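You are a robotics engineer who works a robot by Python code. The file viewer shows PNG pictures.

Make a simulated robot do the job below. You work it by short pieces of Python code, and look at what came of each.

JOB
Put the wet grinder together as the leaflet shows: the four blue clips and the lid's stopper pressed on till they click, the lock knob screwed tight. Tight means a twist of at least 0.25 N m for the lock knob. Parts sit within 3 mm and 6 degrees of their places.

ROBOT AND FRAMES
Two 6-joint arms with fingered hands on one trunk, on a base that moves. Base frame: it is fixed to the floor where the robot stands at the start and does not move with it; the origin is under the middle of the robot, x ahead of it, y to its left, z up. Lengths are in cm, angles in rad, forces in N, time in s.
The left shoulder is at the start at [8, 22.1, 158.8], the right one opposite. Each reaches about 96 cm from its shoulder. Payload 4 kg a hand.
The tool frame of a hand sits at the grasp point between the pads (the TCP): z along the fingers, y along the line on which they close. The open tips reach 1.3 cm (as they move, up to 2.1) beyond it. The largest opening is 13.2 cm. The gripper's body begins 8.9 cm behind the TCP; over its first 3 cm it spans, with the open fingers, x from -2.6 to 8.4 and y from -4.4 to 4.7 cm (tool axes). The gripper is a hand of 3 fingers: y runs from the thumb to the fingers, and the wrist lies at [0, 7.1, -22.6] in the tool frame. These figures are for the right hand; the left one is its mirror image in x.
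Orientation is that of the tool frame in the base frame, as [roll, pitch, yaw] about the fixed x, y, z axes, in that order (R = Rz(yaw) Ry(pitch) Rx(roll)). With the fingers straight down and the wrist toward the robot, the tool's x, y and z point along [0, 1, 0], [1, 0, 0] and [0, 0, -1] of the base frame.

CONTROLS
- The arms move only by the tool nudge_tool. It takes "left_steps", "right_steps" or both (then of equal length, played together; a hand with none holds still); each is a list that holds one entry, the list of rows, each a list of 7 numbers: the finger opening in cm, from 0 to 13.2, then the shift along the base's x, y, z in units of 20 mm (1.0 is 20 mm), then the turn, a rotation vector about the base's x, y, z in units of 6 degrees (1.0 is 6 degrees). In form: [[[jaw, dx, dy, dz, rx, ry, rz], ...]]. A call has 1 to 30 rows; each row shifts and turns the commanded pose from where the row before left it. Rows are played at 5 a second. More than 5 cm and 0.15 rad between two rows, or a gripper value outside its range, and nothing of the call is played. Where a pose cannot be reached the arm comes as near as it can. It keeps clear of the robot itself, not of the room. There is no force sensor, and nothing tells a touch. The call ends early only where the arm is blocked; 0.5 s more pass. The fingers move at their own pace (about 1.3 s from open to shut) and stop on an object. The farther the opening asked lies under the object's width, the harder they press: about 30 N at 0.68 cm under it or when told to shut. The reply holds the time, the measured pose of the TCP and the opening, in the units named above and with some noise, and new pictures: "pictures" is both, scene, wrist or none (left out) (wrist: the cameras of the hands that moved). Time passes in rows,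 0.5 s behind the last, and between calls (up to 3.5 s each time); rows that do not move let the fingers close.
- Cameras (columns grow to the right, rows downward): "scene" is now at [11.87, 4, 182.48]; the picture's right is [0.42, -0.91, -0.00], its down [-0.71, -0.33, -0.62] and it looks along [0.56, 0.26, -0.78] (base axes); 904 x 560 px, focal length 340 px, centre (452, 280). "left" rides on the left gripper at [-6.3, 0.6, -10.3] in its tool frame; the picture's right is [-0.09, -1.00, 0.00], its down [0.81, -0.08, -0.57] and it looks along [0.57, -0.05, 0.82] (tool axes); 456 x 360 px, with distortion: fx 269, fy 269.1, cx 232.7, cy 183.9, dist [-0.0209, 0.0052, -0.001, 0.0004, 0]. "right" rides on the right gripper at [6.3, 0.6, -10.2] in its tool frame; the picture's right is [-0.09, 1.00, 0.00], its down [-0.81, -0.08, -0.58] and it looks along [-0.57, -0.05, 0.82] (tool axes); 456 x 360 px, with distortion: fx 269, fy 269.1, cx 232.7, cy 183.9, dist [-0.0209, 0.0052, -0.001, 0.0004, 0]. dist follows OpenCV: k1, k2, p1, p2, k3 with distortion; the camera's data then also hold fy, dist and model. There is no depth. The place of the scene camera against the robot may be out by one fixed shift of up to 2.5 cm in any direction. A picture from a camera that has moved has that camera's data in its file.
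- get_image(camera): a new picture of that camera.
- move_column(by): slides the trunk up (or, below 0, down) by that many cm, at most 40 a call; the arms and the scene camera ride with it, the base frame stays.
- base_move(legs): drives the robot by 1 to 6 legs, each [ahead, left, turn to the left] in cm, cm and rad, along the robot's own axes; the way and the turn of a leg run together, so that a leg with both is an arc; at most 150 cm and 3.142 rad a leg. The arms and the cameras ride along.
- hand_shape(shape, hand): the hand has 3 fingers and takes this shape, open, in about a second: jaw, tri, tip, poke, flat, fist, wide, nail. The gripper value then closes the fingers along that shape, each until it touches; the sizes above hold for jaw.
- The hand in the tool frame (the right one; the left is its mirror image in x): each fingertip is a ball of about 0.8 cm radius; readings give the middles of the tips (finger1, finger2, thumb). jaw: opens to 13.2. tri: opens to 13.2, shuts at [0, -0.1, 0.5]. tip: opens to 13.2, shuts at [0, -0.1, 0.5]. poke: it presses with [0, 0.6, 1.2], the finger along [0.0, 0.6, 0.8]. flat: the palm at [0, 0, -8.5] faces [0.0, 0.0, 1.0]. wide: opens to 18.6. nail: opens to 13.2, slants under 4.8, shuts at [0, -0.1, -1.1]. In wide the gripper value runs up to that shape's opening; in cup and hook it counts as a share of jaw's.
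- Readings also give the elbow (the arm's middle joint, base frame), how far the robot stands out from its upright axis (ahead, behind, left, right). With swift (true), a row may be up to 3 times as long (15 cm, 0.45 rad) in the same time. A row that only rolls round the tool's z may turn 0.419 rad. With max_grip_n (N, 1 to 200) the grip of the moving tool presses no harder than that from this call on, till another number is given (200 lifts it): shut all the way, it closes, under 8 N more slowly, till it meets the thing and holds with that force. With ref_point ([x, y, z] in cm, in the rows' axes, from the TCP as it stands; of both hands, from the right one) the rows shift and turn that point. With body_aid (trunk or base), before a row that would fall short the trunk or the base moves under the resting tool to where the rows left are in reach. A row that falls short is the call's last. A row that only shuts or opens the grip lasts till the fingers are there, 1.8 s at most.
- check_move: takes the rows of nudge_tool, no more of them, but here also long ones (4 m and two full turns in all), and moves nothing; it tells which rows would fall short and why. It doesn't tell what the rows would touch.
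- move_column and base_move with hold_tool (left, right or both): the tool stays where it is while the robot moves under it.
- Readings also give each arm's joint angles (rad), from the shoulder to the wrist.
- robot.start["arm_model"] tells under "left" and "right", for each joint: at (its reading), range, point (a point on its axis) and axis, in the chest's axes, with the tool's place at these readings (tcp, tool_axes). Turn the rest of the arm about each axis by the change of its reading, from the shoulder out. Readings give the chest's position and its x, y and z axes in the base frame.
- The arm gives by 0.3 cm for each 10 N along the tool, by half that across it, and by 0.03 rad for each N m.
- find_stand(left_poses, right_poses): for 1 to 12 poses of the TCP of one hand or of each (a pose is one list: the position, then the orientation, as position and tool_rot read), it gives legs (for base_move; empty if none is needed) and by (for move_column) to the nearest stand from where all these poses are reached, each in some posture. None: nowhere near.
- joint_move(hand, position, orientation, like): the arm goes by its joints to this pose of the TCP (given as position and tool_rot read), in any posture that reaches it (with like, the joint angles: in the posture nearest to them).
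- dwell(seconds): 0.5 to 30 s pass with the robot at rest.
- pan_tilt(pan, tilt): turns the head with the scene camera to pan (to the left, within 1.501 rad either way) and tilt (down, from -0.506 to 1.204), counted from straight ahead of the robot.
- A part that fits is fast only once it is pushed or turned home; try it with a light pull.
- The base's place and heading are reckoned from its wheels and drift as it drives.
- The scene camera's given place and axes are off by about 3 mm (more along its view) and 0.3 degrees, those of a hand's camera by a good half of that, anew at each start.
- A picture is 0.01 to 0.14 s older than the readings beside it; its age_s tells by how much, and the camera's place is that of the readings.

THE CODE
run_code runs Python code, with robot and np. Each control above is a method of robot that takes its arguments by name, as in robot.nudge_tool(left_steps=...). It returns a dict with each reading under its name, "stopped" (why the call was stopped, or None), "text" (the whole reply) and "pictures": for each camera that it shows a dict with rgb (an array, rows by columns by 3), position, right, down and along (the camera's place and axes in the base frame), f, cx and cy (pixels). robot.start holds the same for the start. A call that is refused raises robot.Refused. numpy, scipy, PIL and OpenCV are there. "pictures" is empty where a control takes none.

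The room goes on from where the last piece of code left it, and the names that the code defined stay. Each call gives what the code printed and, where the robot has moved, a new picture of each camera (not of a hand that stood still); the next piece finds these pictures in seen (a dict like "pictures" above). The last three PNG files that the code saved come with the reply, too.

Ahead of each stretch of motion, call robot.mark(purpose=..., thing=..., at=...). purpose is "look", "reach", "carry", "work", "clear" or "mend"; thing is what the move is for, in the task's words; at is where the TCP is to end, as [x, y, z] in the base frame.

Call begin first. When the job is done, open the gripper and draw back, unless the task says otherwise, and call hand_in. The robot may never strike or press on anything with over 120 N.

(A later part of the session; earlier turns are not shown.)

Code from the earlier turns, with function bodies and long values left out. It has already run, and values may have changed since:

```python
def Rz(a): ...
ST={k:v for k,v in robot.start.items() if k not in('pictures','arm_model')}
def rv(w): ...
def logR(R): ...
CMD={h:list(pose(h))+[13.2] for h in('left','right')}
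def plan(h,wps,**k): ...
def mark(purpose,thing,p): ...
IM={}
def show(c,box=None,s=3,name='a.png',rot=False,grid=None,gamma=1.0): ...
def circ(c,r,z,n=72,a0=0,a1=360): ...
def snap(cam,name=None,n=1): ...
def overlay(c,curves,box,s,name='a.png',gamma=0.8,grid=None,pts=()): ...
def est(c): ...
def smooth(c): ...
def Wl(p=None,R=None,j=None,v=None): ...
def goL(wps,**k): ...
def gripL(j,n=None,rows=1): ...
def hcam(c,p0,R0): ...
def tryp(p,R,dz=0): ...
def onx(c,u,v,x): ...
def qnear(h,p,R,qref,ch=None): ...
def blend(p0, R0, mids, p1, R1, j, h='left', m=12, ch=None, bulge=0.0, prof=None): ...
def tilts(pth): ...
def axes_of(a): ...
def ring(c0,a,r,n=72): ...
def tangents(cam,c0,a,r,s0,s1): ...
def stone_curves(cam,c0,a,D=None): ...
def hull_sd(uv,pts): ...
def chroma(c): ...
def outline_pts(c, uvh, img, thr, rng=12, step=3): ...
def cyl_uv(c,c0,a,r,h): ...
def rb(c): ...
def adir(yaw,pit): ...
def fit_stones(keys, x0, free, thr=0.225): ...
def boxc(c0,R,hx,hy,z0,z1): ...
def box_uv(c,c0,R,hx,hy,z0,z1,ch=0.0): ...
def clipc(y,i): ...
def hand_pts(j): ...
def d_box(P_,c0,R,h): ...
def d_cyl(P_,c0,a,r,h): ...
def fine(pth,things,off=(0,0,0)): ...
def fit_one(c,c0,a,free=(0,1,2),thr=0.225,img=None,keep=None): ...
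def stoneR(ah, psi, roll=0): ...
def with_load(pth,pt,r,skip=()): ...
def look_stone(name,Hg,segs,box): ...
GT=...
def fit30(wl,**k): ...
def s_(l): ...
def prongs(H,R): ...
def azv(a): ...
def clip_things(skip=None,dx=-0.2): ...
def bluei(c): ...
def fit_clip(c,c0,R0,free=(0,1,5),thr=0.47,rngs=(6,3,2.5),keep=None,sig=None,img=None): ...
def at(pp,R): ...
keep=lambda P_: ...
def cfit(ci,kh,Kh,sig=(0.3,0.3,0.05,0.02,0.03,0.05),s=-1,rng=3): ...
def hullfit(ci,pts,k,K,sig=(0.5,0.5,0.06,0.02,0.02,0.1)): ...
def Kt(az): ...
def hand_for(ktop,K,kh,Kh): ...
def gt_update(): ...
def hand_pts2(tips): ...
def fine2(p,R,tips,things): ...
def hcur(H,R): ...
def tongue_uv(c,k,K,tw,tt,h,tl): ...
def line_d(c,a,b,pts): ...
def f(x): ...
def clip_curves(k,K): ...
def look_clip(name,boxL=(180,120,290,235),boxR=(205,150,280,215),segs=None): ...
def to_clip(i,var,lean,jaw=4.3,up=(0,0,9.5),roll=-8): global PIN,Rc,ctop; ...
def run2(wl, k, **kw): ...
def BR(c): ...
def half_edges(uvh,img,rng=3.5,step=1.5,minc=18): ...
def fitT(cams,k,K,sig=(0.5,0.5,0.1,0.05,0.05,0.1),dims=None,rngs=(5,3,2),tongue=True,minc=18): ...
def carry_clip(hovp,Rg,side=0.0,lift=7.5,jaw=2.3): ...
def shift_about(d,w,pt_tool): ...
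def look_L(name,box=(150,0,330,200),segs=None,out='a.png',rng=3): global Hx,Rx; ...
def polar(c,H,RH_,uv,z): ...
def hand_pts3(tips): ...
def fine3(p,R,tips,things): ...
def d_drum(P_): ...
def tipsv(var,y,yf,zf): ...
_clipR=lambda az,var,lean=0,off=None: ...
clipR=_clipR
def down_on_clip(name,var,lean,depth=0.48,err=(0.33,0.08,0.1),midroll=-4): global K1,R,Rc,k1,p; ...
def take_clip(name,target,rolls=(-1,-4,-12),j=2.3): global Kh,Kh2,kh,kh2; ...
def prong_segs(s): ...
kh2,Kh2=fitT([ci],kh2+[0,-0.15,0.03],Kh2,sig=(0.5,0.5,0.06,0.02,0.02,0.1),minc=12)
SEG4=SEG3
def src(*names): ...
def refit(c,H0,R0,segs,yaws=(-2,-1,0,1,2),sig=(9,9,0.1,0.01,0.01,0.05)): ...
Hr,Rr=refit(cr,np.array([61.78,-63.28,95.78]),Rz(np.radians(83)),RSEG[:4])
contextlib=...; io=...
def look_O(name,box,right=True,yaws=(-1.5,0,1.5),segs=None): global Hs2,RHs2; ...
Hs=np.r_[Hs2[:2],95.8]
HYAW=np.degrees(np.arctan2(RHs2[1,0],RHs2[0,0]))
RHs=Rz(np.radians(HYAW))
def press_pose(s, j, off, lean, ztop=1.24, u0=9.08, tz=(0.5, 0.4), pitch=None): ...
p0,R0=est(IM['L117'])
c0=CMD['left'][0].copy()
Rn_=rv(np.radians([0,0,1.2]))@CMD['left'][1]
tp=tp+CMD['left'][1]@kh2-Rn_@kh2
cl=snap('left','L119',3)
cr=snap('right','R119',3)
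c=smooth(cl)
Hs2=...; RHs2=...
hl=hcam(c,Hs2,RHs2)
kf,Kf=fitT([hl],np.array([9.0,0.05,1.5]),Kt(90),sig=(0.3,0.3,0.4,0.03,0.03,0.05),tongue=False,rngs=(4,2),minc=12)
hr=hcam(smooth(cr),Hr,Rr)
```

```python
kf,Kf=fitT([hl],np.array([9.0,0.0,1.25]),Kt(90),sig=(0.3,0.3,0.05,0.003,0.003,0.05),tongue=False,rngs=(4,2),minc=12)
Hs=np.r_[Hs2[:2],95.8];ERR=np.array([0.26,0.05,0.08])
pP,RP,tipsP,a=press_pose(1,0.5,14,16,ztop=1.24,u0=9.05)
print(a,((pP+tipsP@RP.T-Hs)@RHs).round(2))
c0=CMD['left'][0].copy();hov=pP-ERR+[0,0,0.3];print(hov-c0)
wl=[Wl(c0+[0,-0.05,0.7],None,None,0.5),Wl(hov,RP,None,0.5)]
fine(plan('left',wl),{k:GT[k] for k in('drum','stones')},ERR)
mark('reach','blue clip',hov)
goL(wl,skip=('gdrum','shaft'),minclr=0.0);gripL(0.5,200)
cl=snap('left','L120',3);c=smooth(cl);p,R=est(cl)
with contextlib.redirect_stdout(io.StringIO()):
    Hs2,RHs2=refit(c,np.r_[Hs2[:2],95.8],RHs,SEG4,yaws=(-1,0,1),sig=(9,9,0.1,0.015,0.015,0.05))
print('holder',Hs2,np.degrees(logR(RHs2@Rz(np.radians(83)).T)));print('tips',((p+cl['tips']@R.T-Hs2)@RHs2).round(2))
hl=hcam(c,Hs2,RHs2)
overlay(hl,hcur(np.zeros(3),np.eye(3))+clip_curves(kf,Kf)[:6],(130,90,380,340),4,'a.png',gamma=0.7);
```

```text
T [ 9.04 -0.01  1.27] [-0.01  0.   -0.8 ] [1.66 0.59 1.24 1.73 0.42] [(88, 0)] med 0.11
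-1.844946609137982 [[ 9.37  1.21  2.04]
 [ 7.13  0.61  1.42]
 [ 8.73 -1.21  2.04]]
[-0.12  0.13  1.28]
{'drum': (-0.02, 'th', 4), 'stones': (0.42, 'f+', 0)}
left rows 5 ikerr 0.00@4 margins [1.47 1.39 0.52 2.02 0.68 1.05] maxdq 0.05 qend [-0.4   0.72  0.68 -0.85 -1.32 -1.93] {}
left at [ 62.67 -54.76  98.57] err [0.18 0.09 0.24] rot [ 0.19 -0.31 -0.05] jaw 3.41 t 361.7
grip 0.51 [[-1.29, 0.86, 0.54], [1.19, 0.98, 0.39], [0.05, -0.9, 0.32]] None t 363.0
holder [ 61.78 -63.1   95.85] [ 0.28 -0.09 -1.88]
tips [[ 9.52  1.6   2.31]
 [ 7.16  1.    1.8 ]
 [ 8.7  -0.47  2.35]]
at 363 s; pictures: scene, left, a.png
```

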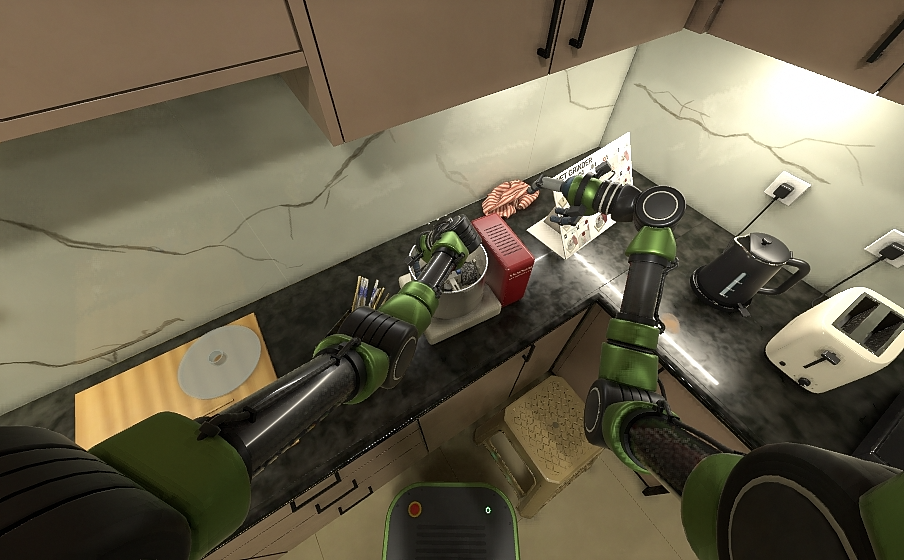

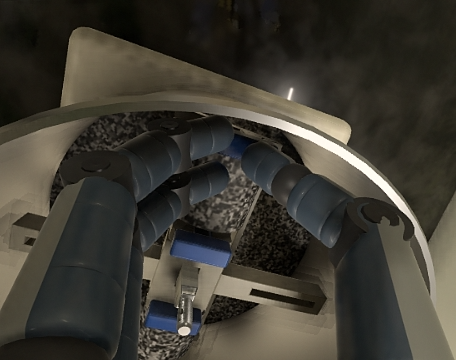

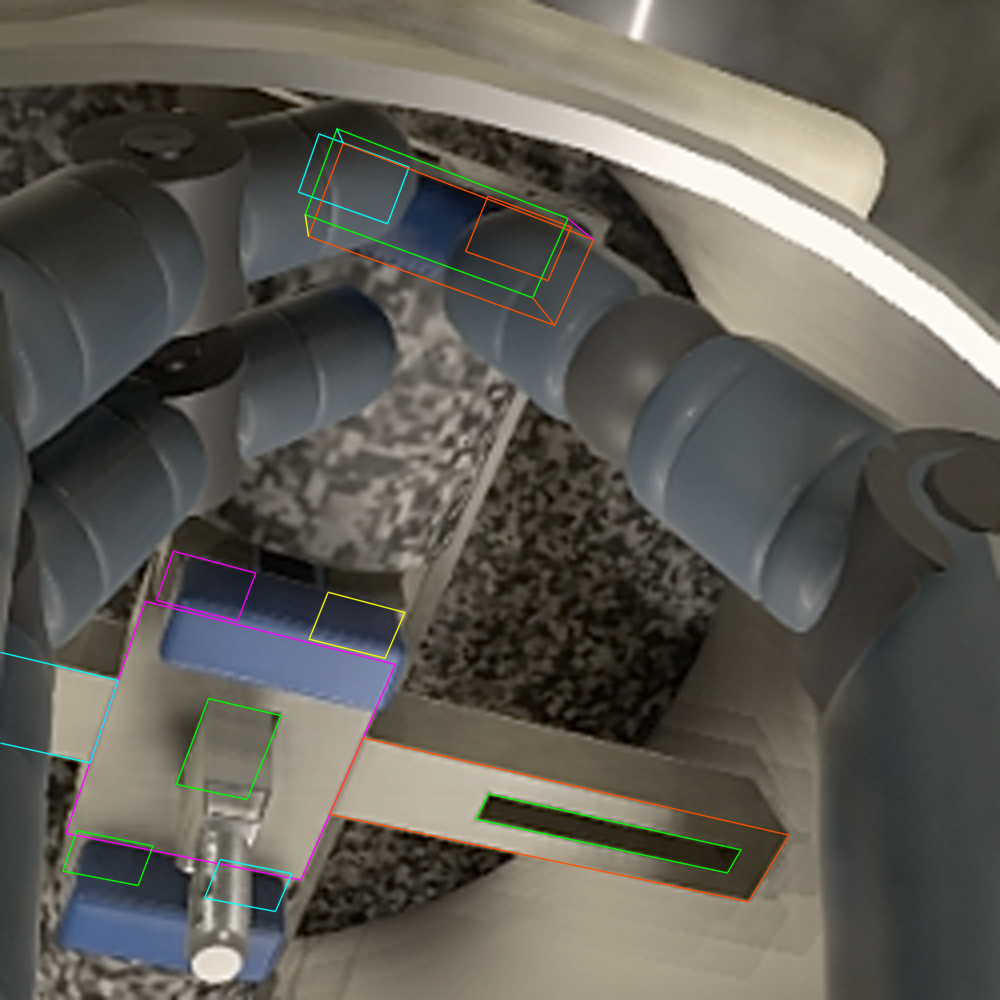

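```python
c0=CMD['left'][0].copy();h1=c0+RHs2@[-0.04,-0.5,0];dn=h1+[0,0,-0.3-0.8]
mark('work','blue clip',dn)
wl=[Wl(h1,None,0.95,0.3),Wl(dn,None,0.95,0.25)]
goL(wl,skip=('gdrum','shaft'),minclr=0.0,blend=2.0)
def look_T(name,box=(130,90,380,340),kc=(9.05,0,1.25)):
    global Hs2,RHs2
    cl=snap('left','L'+name,3);c=smooth(cl);p,R=est(cl);yaw=np.arctan2(RHs2[1,0],RHs2[0,0])
    with contextlib.redirect_stdout(io.StringIO()):
        Hs2,RHs2=refit(c,np.r_[Hs2[:2],95.8],Rz(yaw),SEG4,yaws=(-2,-1,0,1,2),sig=(9,9,0.1,0.015,0.015,0.05))
    print('holder',Hs2,np.degrees(logR(RHs2@Rz(np.radians(83)).T)));print('tips',((p+cl['tips']@R.T-Hs2)@RHs2).round(2).tolist(),cl['tips'].tolist(),'err',p-CMD['left'][0])
    hl=hcam(c,Hs2,RHs2)
    overlay(hl,hcur(np.zeros(3),np.eye(3))+clip_curves(np.array(kc),Kt(90))[:6],box,int(1000/(box[2]-box[0])),'a.png',gamma=0.7);return hl
hl=look_T('121')
cr=snap('right','R121',3);show(cr,(190,130,290,240),8,'b.png',gamma=0.7);
```

```text
left rows 8 ikerr 0.00@7 margins [1.47 1.4  0.53 2.   0.69 1.08] maxdq 0.02 qend [-0.39  0.77  0.56 -0.86 -1.27 -1.87] {}
left at [ 63.18 -54.86  97.81] err [0.21 0.11 0.58] rot [ 0.29 -0.57 -0.07] jaw 0.89 t 365.7
holder [ 61.75 -63.04  95.91] [-0.67 -0.33 -0.94]
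tips [[9.2, 1.2, 1.67], [7.04, 0.56, 1.07], [8.76, -1.63, 1.76]] [[-1.13, 1.29, 0.54], [1.2, 1.29, 0.49], [0.03, -1.32, 0.39]] err [0.25 0.17 0.59]
at 366 s; pictures: scene, left, a.png, b.png
```

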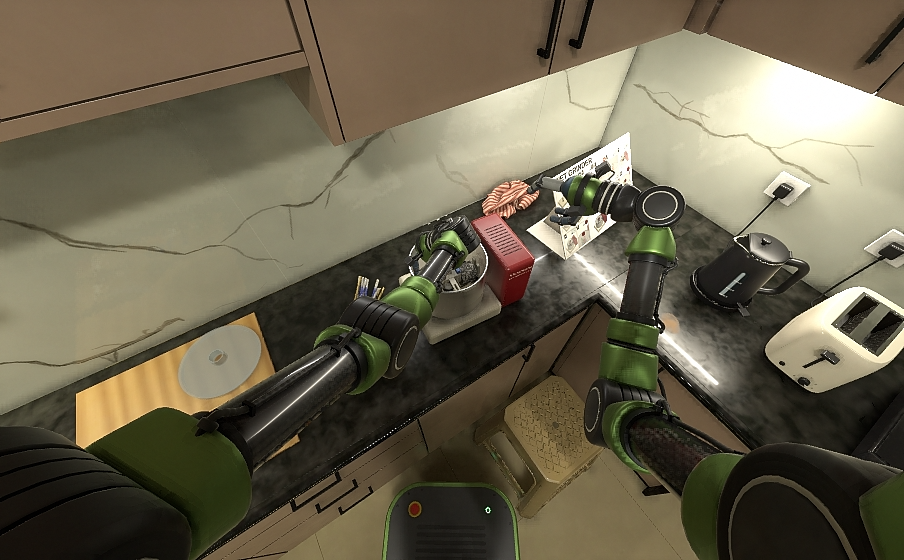

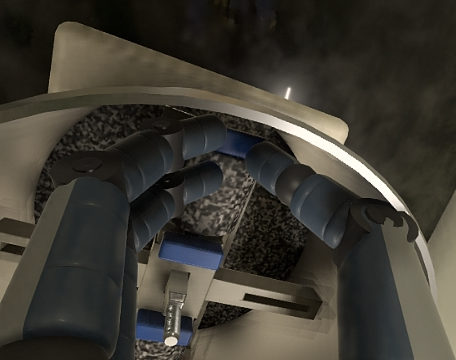

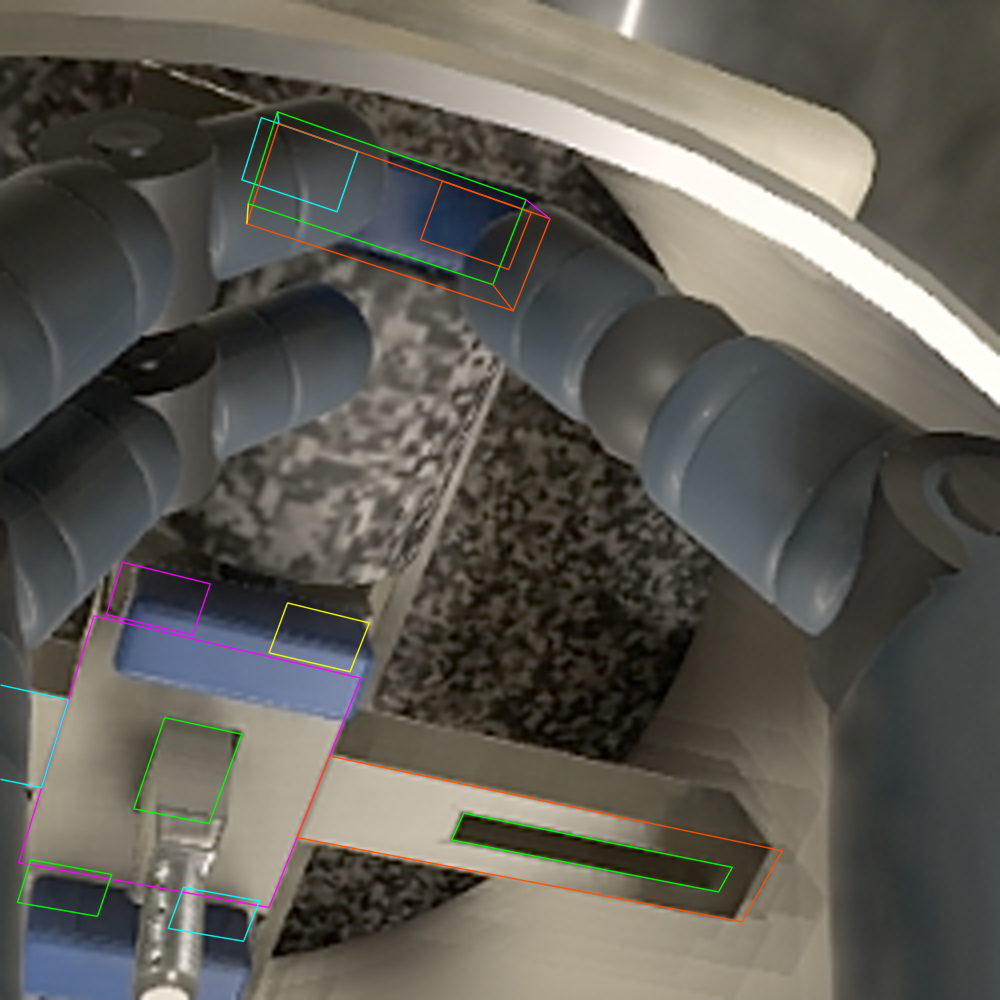

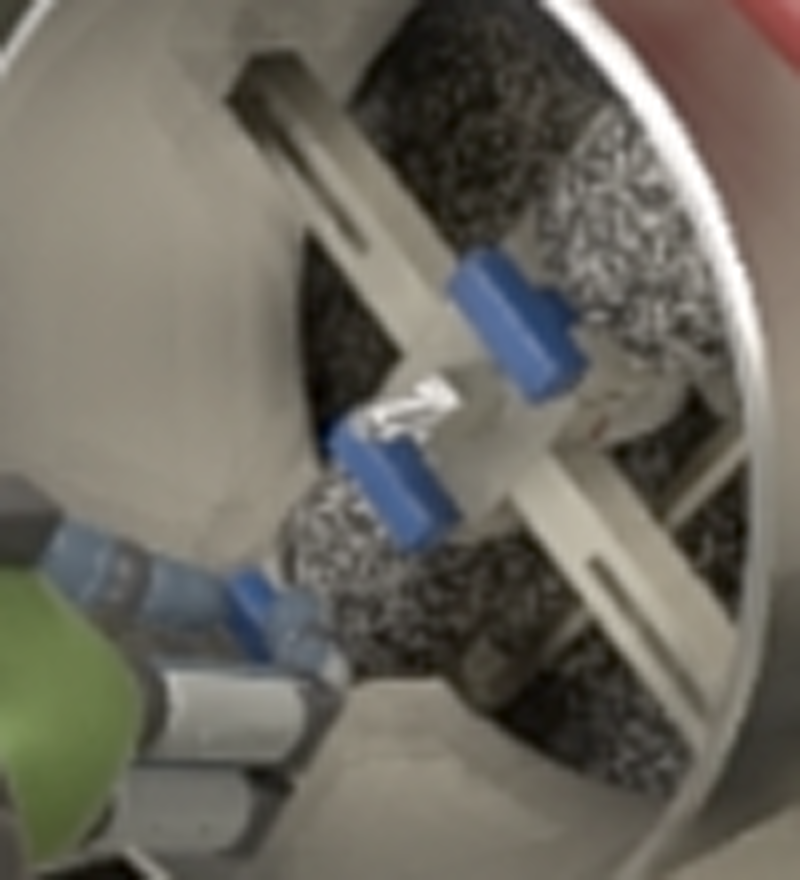

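```python
c0=CMD['left'][0].copy()
goL([Wl(c0+[0,0,-0.3],None,None,0.15)],skip=('gdrum','shaft'),minclr=0.0,blend=1.0)
print(ST['left_fingertips'])
up=c0+[0,0,1.3]
Rq=clipR(82.5+90,-1,15.5,11.7)
mark('work','blue clip',up)
goL([Wl(c0+[0,0,0.6],None,None,0.5),Wl(up+[-0.05,-0.12,0],Rq,None,0.5)],skip=('gdrum','shaft'),minclr=0.0,blend=2.0);gripL(3.6)
hl=look_T('122')
kf,Kf=fitT([hl],np.array([9.05,0.0,1.25]),Kt(90),sig=(0.3,0.3,0.05,0.003,0.003,0.05),tongue=False,rngs=(4,2),minc=12)
```

```text
left rows 3 ikerr 0.00@0 margins [1.48 1.37 0.46 1.99 0.75 1.15] maxdq 0.01 qend [-0.39  0.8   0.49 -0.87 -1.25 -1.84] {}
left at [ 63.11 -54.86  97.76] err [0.13 0.11 0.83] rot [ 0.4  -0.56 -0.07] jaw 1.05 t 366.7
[[-1.13, 1.29, 0.54], [1.2, 1.29, 0.49], [0.06, -1.46, 0.38]]
left rows 5 ikerr 0.00@2 margins [1.48 1.38 0.49 2.   0.72 1.  ] maxdq 0.06 qend [-0.38  0.74  0.66 -0.8  -1.28 -2.  ] {}
left at [ 63.04 -55.02  98.72] err [0.11 0.07 0.19] rot [0.12 0.1  0.12] jaw 1.05 t 368.3
grip 3.69 [[-1.17, 2.62, 0.47], [1.28, 2.45, 0.54], [0.03, -2.7, 0.41]] None t 369.0
holder [ 61.67 -63.06  95.83] [ 0.32 -0.09 -2.87]
tips [[8.89, 2.88, 2.53], [6.66, 2.12, 1.84], [9.02, -2.57, 2.56]] [[-1.17, 2.62, 0.47], [1.28, 2.45, 0.54], [0.03, -2.7, 0.41]] err [0.11 0.19 0.16]
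T [ 9.07 -0.02  1.24] [-0.    0.    4.81] [1.66 0.59 1.24 1.73 0.42] [(76, 0)] med 0.11
at 369 s; pictures: scene, left, a.png
```

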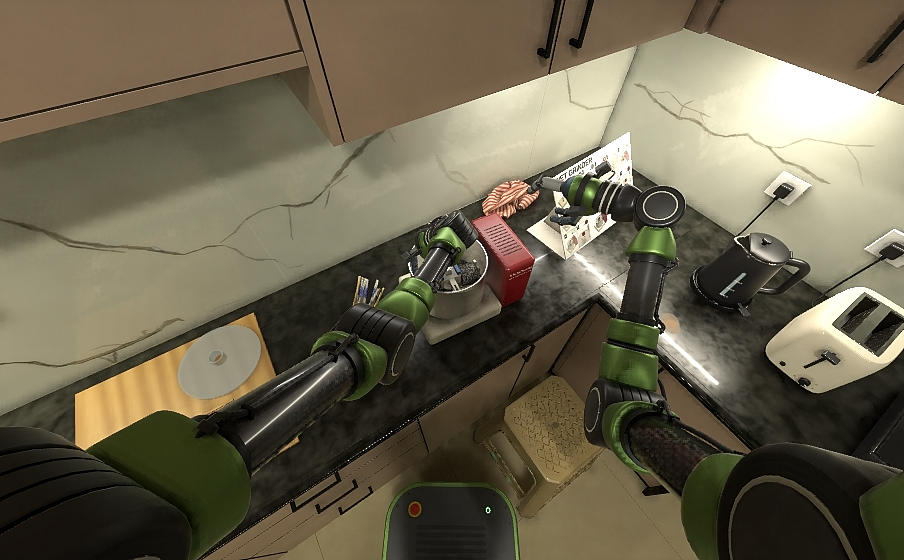

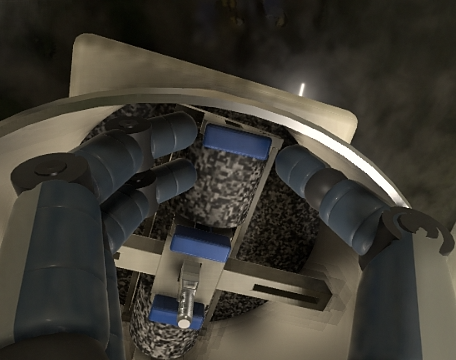

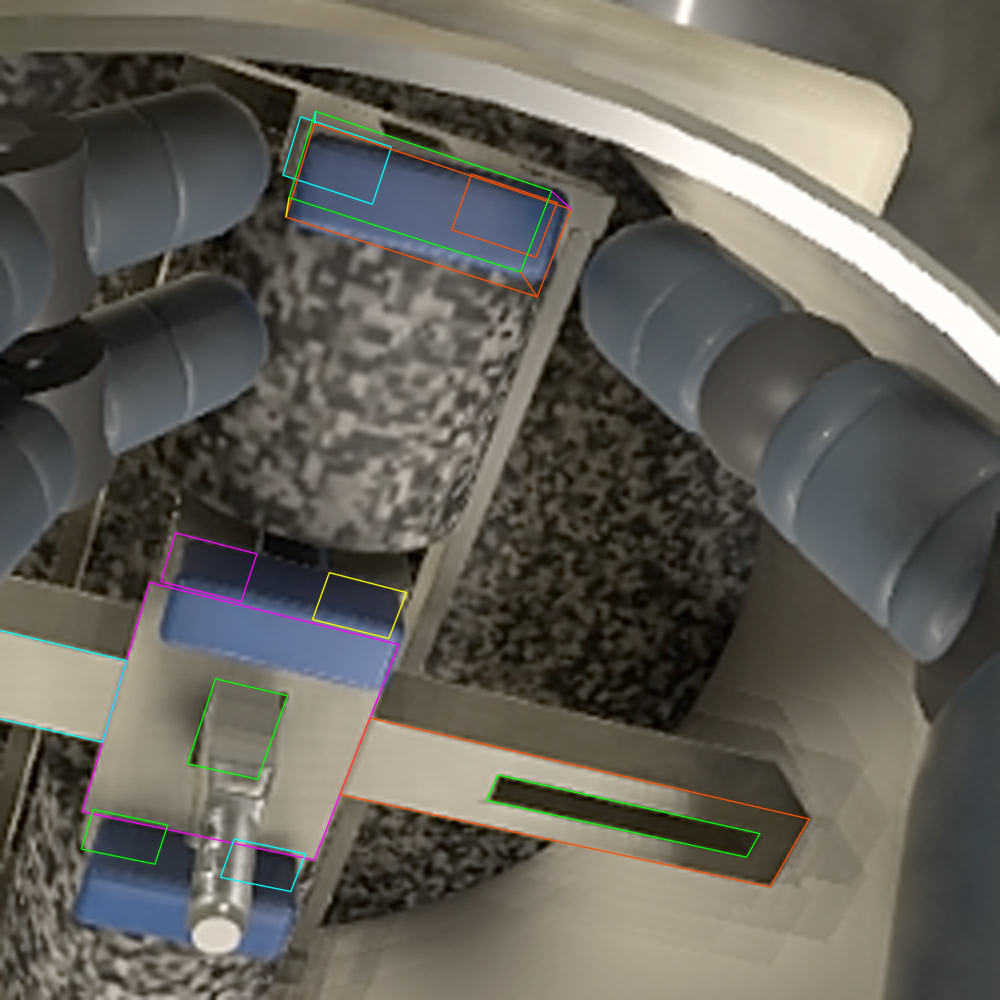

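```python
for nm in ('L116','L119','L122'):
    c=smooth(IM[nm])
    with contextlib.redirect_stdout(io.StringIO()):
        H_,R_=refit(c,np.r_[Hs2[:2],95.8],Rz(np.radians(82)),SEG4,yaws=(-2,-1,0,1,2),sig=(9,9,0.1,0.015,0.015,0.05))
    h_=hcam(c,H_,R_);print(nm,H_,np.degrees(logR(R_@Rz(np.radians(83)).T)))
    for u in (2.7,-2.7):
        fitT([h_],np.array([u,0,1.25]),Kt(90),sig=(0.3,0.3,0.1,0.003,0.003,0.08),tongue=False,rngs=(4,2),minc=12)
show(IM['R4'],None,3,'a.png');show(IM['R5'],None,3,'b.png');
show(IM['L122'],(180,100,300,180),9,'c.png',gamma=0.6);
```

```text
L116 [ 61.74 -63.12  95.83] [ 0.22 -0.09  0.61]
T [ 2.71 -0.02  1.3 ] [-0.01  0.01  0.8 ] [1.66 0.59 1.24 1.73 0.42] [(100, 0)] med 0.17
T [-2.64 -0.    1.34] [-0.01  0.   -0.  ] [1.66 0.59 1.24 1.73 0.42] [(86, 0)] med 0.18
L119 [ 61.73 -63.1   95.83] [0.48 0.03 0.55]
T [ 2.65 -0.02  1.22] [-0.01  0.01  0.69] [1.66 0.59 1.24 1.73 0.42] [(107, 0)] med 0.17
T [-2.65 -0.    1.31] [-0.01  0.    0.18] [1.66 0.59 1.24 1.73 0.42] [(84, 0)] med 0.14
L122 [ 61.67 -63.06  95.83] [ 0.32 -0.09 -2.87]
T [ 2.66 -0.02  1.23] [0.01 0.01 0.43] [1.66 0.59 1.24 1.73 0.42] [(93, 0)] med 0.17
T [-2.67 -0.01  1.31] [ 0.01  0.   -0.11] [1.66 0.59 1.24 1.73 0.42] [(81, 0)] med 0.17
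at 369 s; pictures: a.png, b.png, c.png
```

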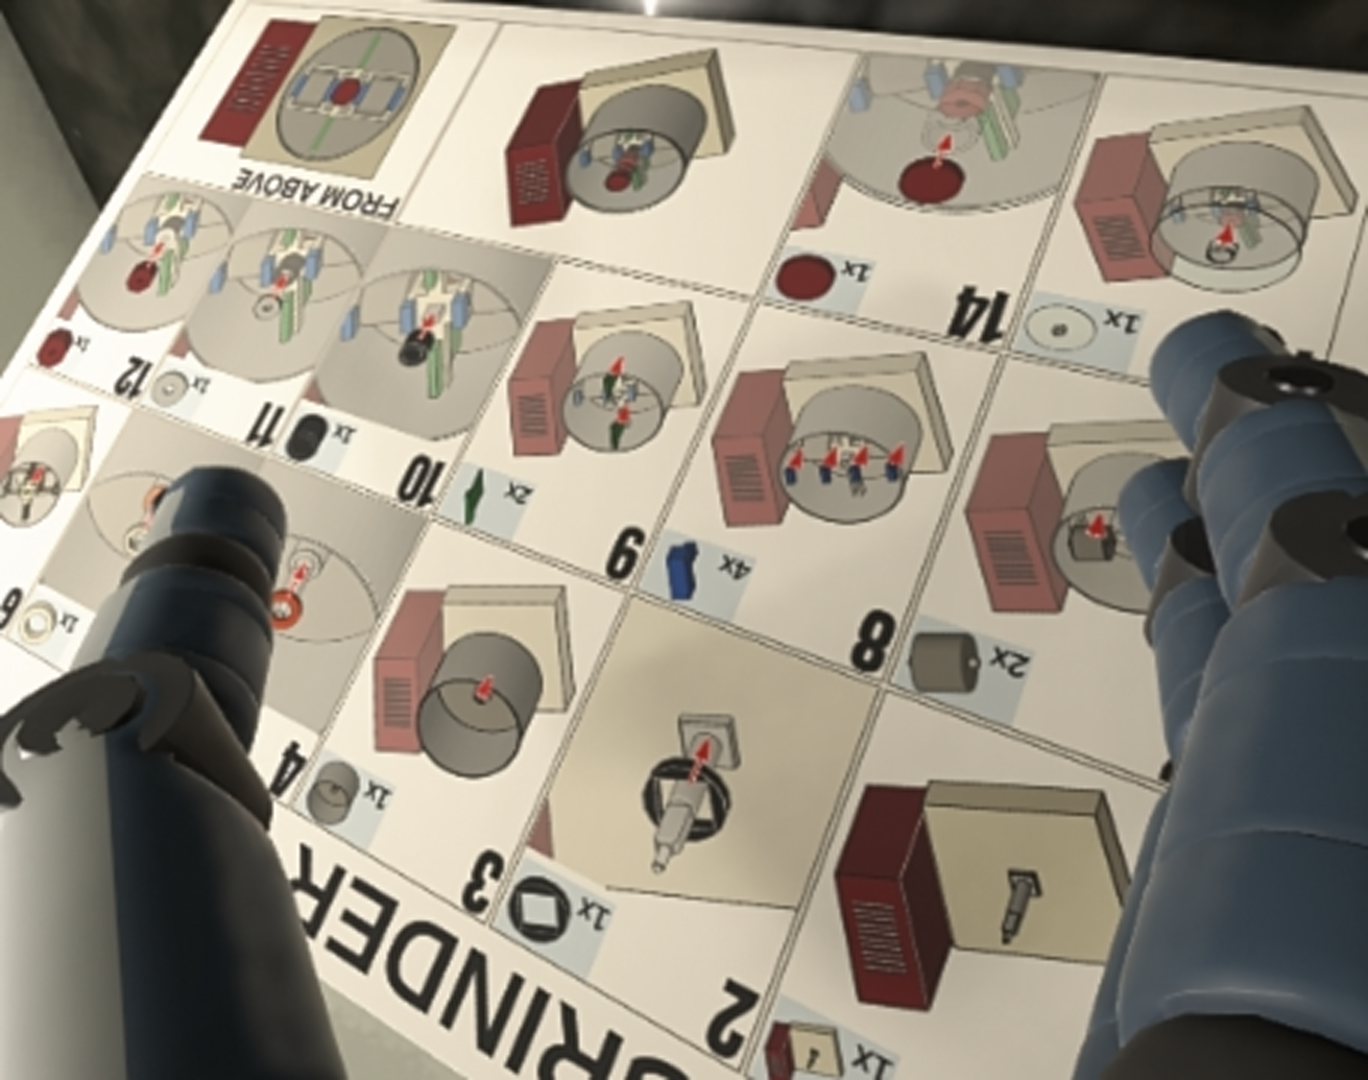

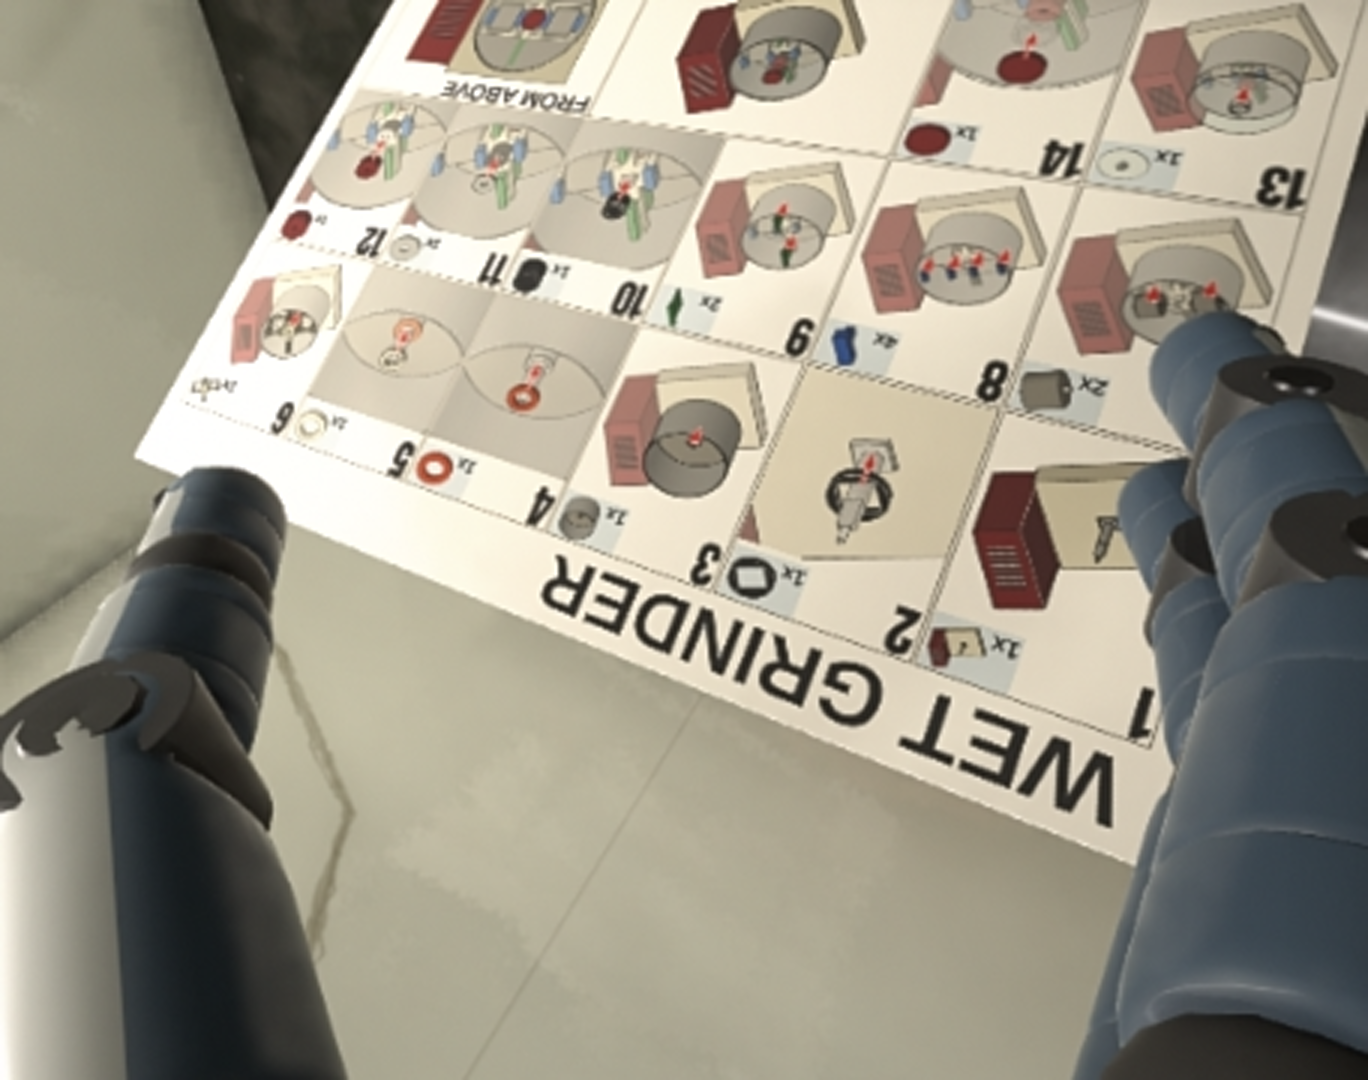

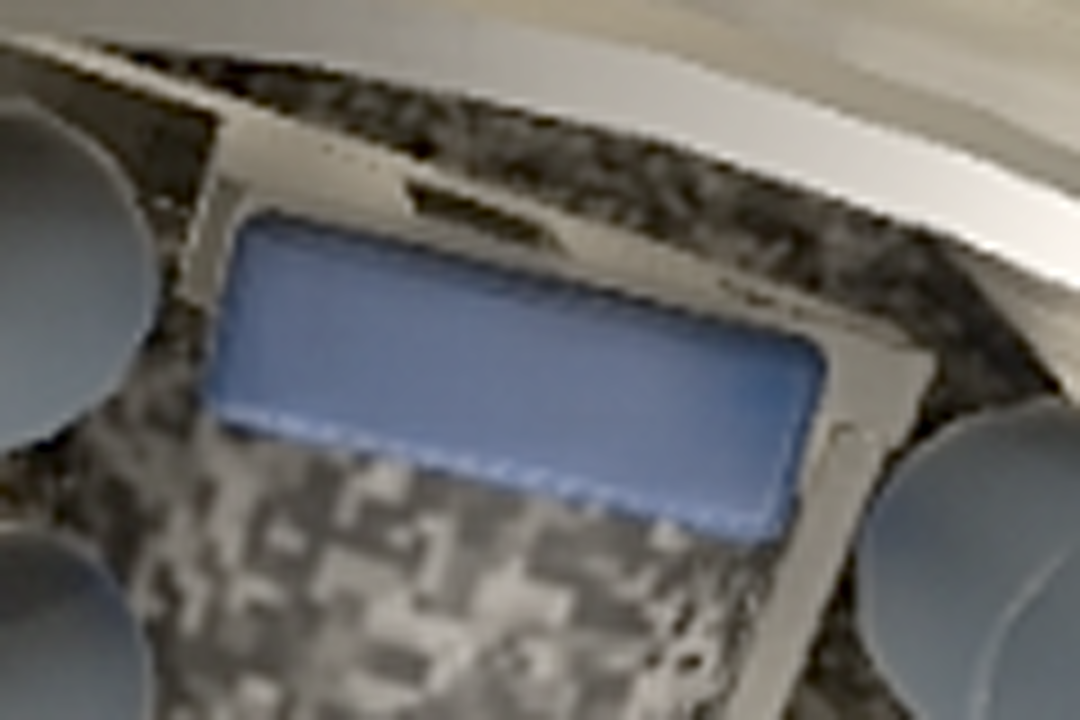

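```python
Hs=np.r_[Hs2[:2],95.8];HYAW=np.degrees(np.arctan2(RHs2[1,0],RHs2[0,0]));RHs=Rz(np.radians(HYAW));print(Hs,HYAW)
def pinch_pose(s,lean,depth,u0=9.08,dyaw=0.0,ztop=1.24,v0=0.0):
    var=-s;f=np.array([1.24*var,2.25,0.62]);t=np.array([0,-2.25,0.40]);R=clipR(HYAW+90,var,lean,12)
    for it in range(3):
        d=RHs.T@R@(f-t);R=rv(RHs[:,0]*-np.arctan2(d[2],d[1]))@R
        d=RHs.T@R@(f-t);R=Rz(np.arctan2(d[0],d[1])+np.radians(dyaw))@R
    return Hs+RHs@[s*u0,v0,ztop-depth]-R@(f+t)/2,R
TO=np.array([[-1.17,2.62,0.47],[1.28,2.45,0.54],[0.03,-2.7,0.41]]);TC=np.array([[-1.24,2.25,0.62],[1.19,1.67,0.41],[0.01,-2.25,0.4]])
for lean in (14,15,16,17):
  for dy in (0,-2):
    p,R=pinch_pose(1,lean,0.3,dyaw=dy)
    print(lean,dy,np.degrees(logR(R@CMD['left'][1].T)),[{k:v[:2] for k,v in fine3(p,R,T_,{k:GT[k] for k in('drum','stones','forks')}).items()} for T_ in(TO,TC)],[t[0][2] for t in tryp(p-[0.2,0.1,0.8],R)])
c=smooth(IM['L122']);p,R=est(IM['L122']);print(fine3(p,R,TO,{'drum':GT['drum']}))
overlay(c,[circ(Hs[:2],10.78,102.4),circ(Hs[:2],11.15,102.4)],None,3,'a.png',gamma=0.6);
```

```text
[ 61.67 -63.06  95.8 ] 80.1287244148715
14 0 [-1.28  1.89  1.9 ] [{'drum': (-0.59, 'th'), 'stones': (0.24, 'f+'), 'forks': (0.59, 'th')}, {'drum': (-0.44, 'th'), 'stones': (0.1, 'f+'), 'forks': (0.33, 'th')}] [0.52]
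14 -2 [-1.25  1.91 -0.1 ] [{'drum': (-0.42, 'th'), 'stones': (0.28, 'f+'), 'forks': (0.59, 'th')}, {'drum': (-0.28, 'th'), 'stones': (0.13, 'f+'), 'forks': (0.32, 'th')}] [0.57]
15 0 [-0.3   1.7   1.91] [{'drum': (-0.52, 'th'), 'stones': (0.2, 'f+'), 'forks': (0.59, 'th')}, {'drum': (-0.37, 'th'), 'stones': (0.07, 'f+'), 'forks': (0.32, 'th')}] [0.46]
15 -2 [-0.27  1.7  -0.09] [{'drum': (-0.35, 'th'), 'stones': (0.24, 'f+'), 'forks': (0.59, 'th')}, {'drum': (-0.2, 'th'), 'stones': (0.09, 'f+'), 'forks': (0.32, 'th')}] [0.52]
16 0 [0.68 1.51 1.93] [{'drum': (-0.45, 'th'), 'stones': (0.16, 'f+'), 'forks': (0.59, 'th')}, {'drum': (-0.3, 'th'), 'stones': (0.03, 'f+'), 'forks': (0.32, 'th')}] [0.37]
16 -2 [ 0.71  1.5  -0.07] [{'drum': (-0.28, 'th'), 'stones': (0.21, 'f+'), 'forks': (0.59, 'th')}, {'drum': (-0.13, 'th'), 'stones': (0.06, 'f+'), 'forks': (0.32, 'th')}] [0.46]
17 0 [1.67 1.32 1.94] [{'drum': (-0.38, 'th'), 'stones': (0.13, 'f+'), 'forks': (0.59, 'th')}, {'drum': (-0.23, 'th'), 'stones': (-0.0, 'f+'), 'forks': (0.32, 'th')}] [0.21]
17 -2 [ 1.69  1.29 -0.06] [{'drum': (-0.21, 'th'), 'stones': (0.17, 'f+'), 'forks': (0.59, 'th')}, {'drum': (-0.06, 'th'), 'stones': (0.02, 'f+'), 'forks': (0.32, 'th')}] [0.37]
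{'drum': (0.11, 'th', 12)}
at 369 s; pictures: a.png
```

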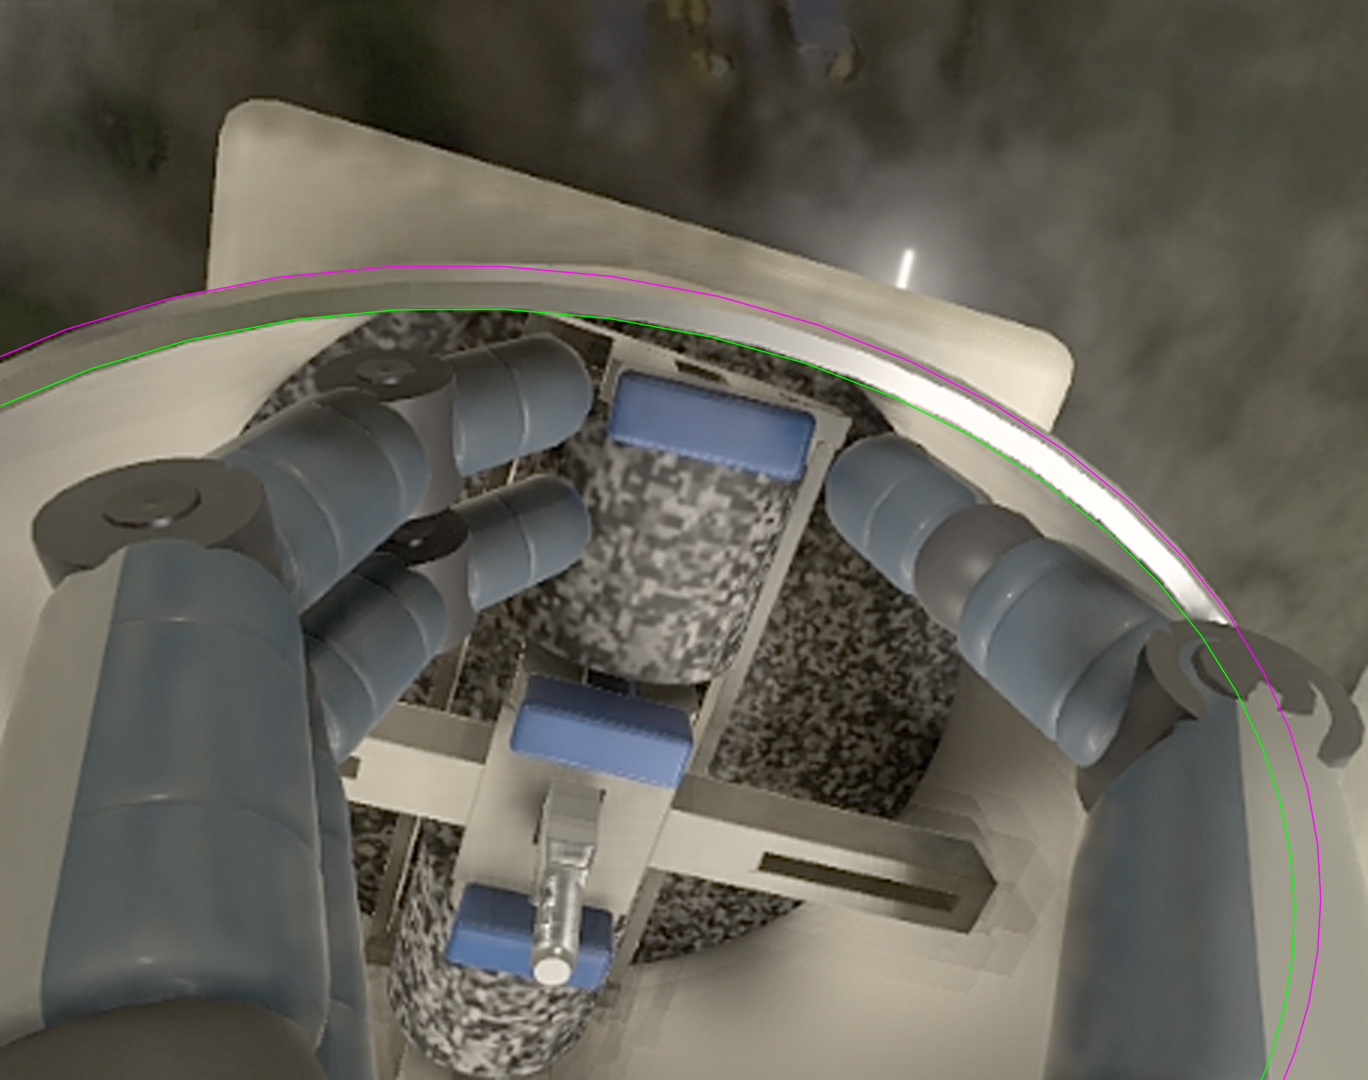

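```python
for nm in ('L113','L116','L118','L119'):
    p,R=est(IM[nm]);print(nm,((p+IM[nm]['tips']@R.T-[61.72,-63.12,95.82])@Rz(np.radians(83.5))).round(2).tolist())
def pinch_pose(s,lean,depth,u0=9.08,dyaw=0.0,ztop=1.24,v0=0.0,pitch=0.0):
    var=-s;f=np.array([1.24*var,2.25,0.62]);t=np.array([0,-2.25,0.40]);R=clipR(HYAW+90,var,lean,12)
    for it in range(3):
        d=RHs.T@R@(f-t);R=rv(RHs[:,0]*(-np.arctan2(d[2],d[1])+np.radians(pitch)))@R
        d=RHs.T@R@(f-t);R=Rz(np.arctan2(d[0],d[1])+np.radians(dyaw))@R
    return Hs+RHs@[s*u0,v0,ztop-depth]-R@(f+t)/2,R
for lean in (15,16):
  for dy in (-3,-4.5):
    for u0 in (8.95,9.03):
     for pt in (0,-1.5):
      p,R=pinch_pose(1,lean,0.3,dyaw=dy,u0=u0,pitch=pt)
      print(lean,dy,u0,pt,[{k:v[0] for k,v in fine3(p,R,T_,{k:GT[k] for k in('drum','stones')}).items()} for T_ in(TO,TC)],((p+TC[[0,2]]@R.T-Hs)@RHs).round(2).tolist(),[t[0][2] for t in tryp(p-[0.2,0.1,0.8],R)])
```

```text
L113 [[9.27, 2.35, 1.17], [7.05, 1.21, 0.68], [8.81, -2.3, 1.27]]
L116 [[9.33, 2.28, 1.29], [7.04, 1.46, 0.77], [8.95, -2.41, 1.37]]
L118 [[9.15, 2.37, 0.94], [6.99, 0.83, 0.63], [8.81, -2.24, 1.14]]
L119 [[9.1, 2.63, 0.99], [6.84, 1.99, 0.32], [8.89, -2.75, 1.11]]
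15 -3 8.95 0 [{'drum': -0.16, 'stones': 0.26}, {'drum': -0.01, 'stones': 0.1}] [[9.07, 2.33, 0.94], [8.82, -2.34, 0.94]] [0.53]
15 -3 8.95 -1.5 [{'drum': -0.08, 'stones': 0.21}, {'drum': 0.06, 'stones': 0.07}] [[9.07, 2.33, 0.88], [8.82, -2.33, 1.0]] [0.57]
15 -3 9.03 0 [{'drum': -0.22, 'stones': 0.26}, {'drum': -0.08, 'stones': 0.1}] [[9.15, 2.33, 0.94], [8.9, -2.34, 0.94]] [0.54]
15 -3 9.03 -1.5 [{'drum': -0.15, 'stones': 0.21}, {'drum': -0.01, 'stones': 0.07}] [[9.15, 2.33, 0.88], [8.9, -2.33, 1.0]] [0.58]
15 -4.5 8.95 0 [{'drum': -0.02, 'stones': 0.29}, {'drum': 0.12, 'stones': 0.12}] [[9.13, 2.33, 0.94], [8.76, -2.33, 0.94]] [0.57]
15 -4.5 8.95 -1.5 [{'drum': 0.05, 'stones': 0.24}, {'drum': 0.19, 'stones': 0.09}] [[9.13, 2.33, 0.88], [8.76, -2.33, 1.0]] [0.6]
15 -4.5 9.03 0 [{'drum': -0.09, 'stones': 0.29}, {'drum': 0.05, 'stones': 0.12}] [[9.21, 2.33, 0.94], [8.84, -2.33, 0.94]] [0.57]
15 -4.5 9.03 -1.5 [{'drum': -0.02, 'stones': 0.24}, {'drum': 0.12, 'stones': 0.09}] [[9.21, 2.33, 0.88], [8.84, -2.33, 1.0]] [0.61]
16 -3 8.95 0 [{'drum': -0.08, 'stones': 0.23}, {'drum': 0.06, 'stones': 0.07}] [[9.07, 2.33, 0.94], [8.82, -2.34, 0.94]] [0.47]
16 -3 8.95 -1.5 [{'drum': -0.01, 'stones': 0.17}, {'drum': 0.13, 'stones': 0.03}] [[9.07, 2.33, 0.88], [8.82, -2.33, 1.0]] [0.52]
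16 -3 9.03 0 [{'drum': -0.15, 'stones': 0.23}, {'drum': -0.0, 'stones': 0.07}] [[9.15, 2.33, 0.94], [8.9, -2.34, 0.94]] [0.48]
16 -3 9.03 -1.5 [{'drum': -0.08, 'stones': 0.17}, {'drum': 0.07, 'stones': 0.03}] [[9.15, 2.33, 0.88], [8.9, -2.33, 1.0]] [0.53]
16 -4.5 8.95 0 [{'drum': 0.05, 'stones': 0.26}, {'drum': 0.19, 'stones': 0.09}] [[9.13, 2.33, 0.94], [8.76, -2.33, 0.94]] [0.52]
16 -4.5 8.95 -1.5 [{'drum': 0.12, 'stones': 0.2}, {'drum': 0.26, 'stones': 0.05}] [[9.13, 2.33, 0.88], [8.76, -2.33, 1.0]] [0.56]
16 -4.5 9.03 0 [{'drum': -0.02, 'stones': 0.26}, {'drum': 0.12, 'stones': 0.09}] [[9.21, 2.33, 0.94], [8.84, -2.33, 0.94]] [0.53]
16 -4.5 9.03 -1.5 [{'drum': 0.05, 'stones': 0.2}, {'drum': 0.19, 'stones': 0.05}] [[9.21, 2.33, 0.88], [8.84, -2.33, 1.0]] [0.57]
at 369 s; pictures: none, as the robot has not moved
```

```python
ERR=np.array([0.19,0.14,0.13])
pq,Rq=pinch_pose(1,16,0.3,dyaw=-4.5,u0=8.98,pitch=-1);c0=CMD['left'][0].copy();tp=pq-ERR;print(tp-c0,np.degrees(logR(Rq@CMD['left'][1].T)))
mark('mend','blue clip',tp)
goL([Wl(tp+[0,0,1.0],Rq,None,0.4),Wl(tp,Rq,None,0.4)],skip=('gdrum','shaft'),minclr=0.0,blend=2.0)
hl=look_T('123')
kf,Kf=fitT([hl],np.array([9.05,0.0,1.25]),Kt(94),sig=(0.3,0.3,0.05,0.003,0.003,0.05),tongue=False,rngs=(4,2),minc=12)
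```

```text
[ 0.09  0.   -1.6 ] [ 0.59  0.49 -2.57]
left rows 6 ikerr 0.00@0 margins [1.49 1.42 0.56 2.05 0.73 0.97] maxdq 0.03 qend [-0.38  0.75  0.6  -0.81 -1.22 -2.  ] {}
left at [ 63.32 -55.08  97.16] err [0.3  0.02 0.23] rot [ 0.14  0.02 -0.13] jaw 3.71 t 370.4
holder [ 61.76 -63.17  95.85] [ 0.19 -0.01 -2.88]
tips [[9.07, 2.76, 0.99], [6.81, 2.28, 0.29], [8.93, -2.69, 0.96]] [[-1.17, 2.62, 0.47], [1.24, 2.61, 0.52], [0.03, -2.7, 0.41]] err [0.21 0.12 0.19]
T [ 9.11 -0.02  1.27] [-0.01  0.    0.76] [1.66 0.59 1.24 1.73 0.42] [(85, 0)] med 0.11
at 370 s; pictures: scene, left, a.png
```

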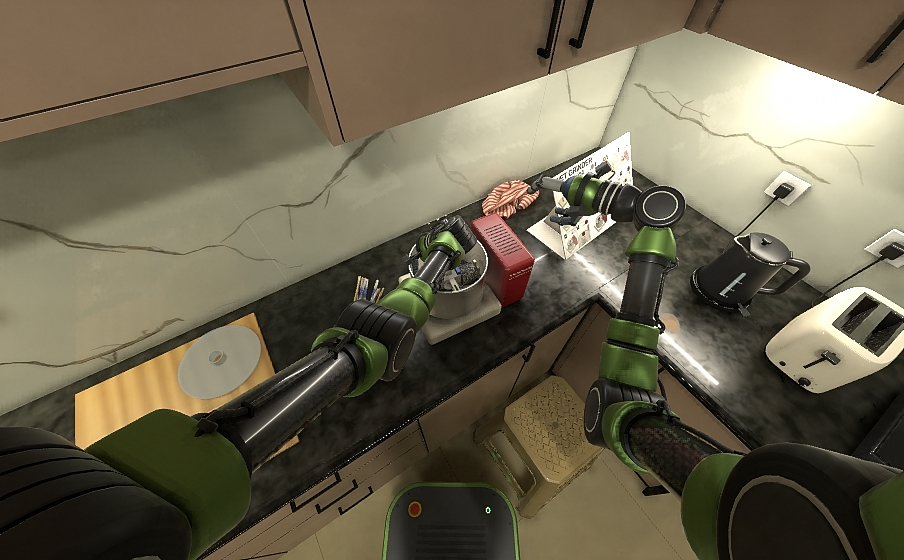

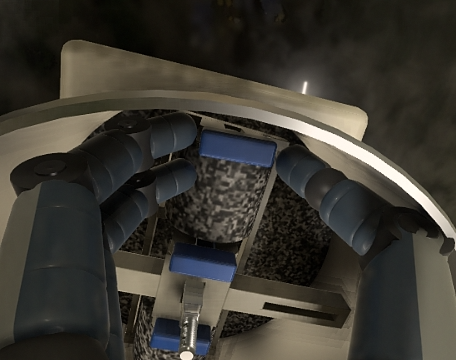

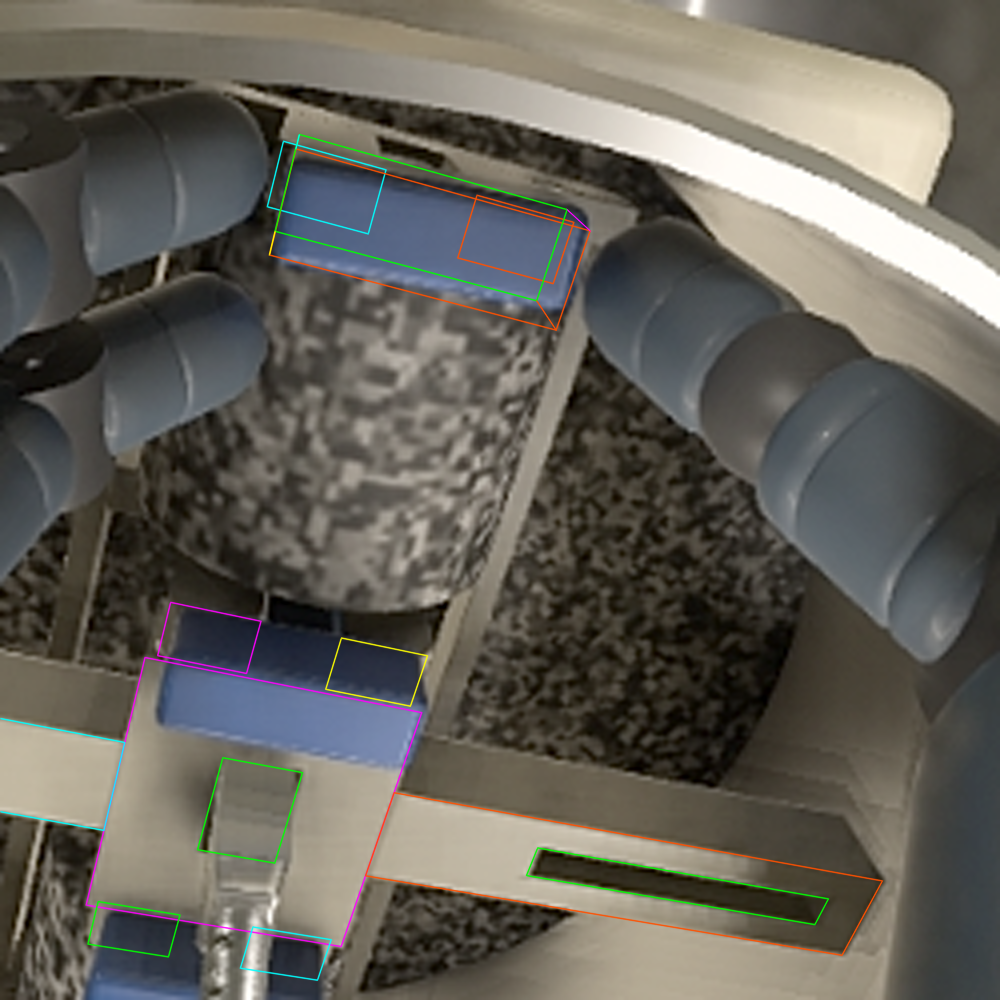

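```python
gripL(2.4,18)
hl=look_T('124')
kf,Kf=fitT([hl],np.array([9.05,0.0,1.25]),Kt(91),sig=(0.3,0.3,0.1,0.01,0.003,0.08),tongue=False,rngs=(4,2),minc=12)
overlay(hl,clip_curves(kf,Kf)[:6],(180,100,300,200),8,'b.png',gamma=0.7);
```

```text
grip 2.64 [[-1.17, 2.62, 0.47], [1.2, 0.62, 0.14], [0.0, -1.78, 0.23]] None t 371.7
holder [ 61.69 -63.1   95.9 ] [ 0.12 -0.   -1.32]
tips [[9.19, 2.46, 0.9], [7.18, 0.09, 0.65], [8.74, -2.07, 1.0]] [[-1.17, 2.62, 0.47], [1.2, 0.62, 0.14], [0.0, -1.78, 0.23]] err [0.2  0.24 0.13]
T [9.   0.12 1.19] [ 0.04 -0.   -2.39] [1.66 0.59 1.24 1.73 0.42] [(67, 0)] med 0.12
at 372 s; pictures: scene, left, a.png, b.png
```

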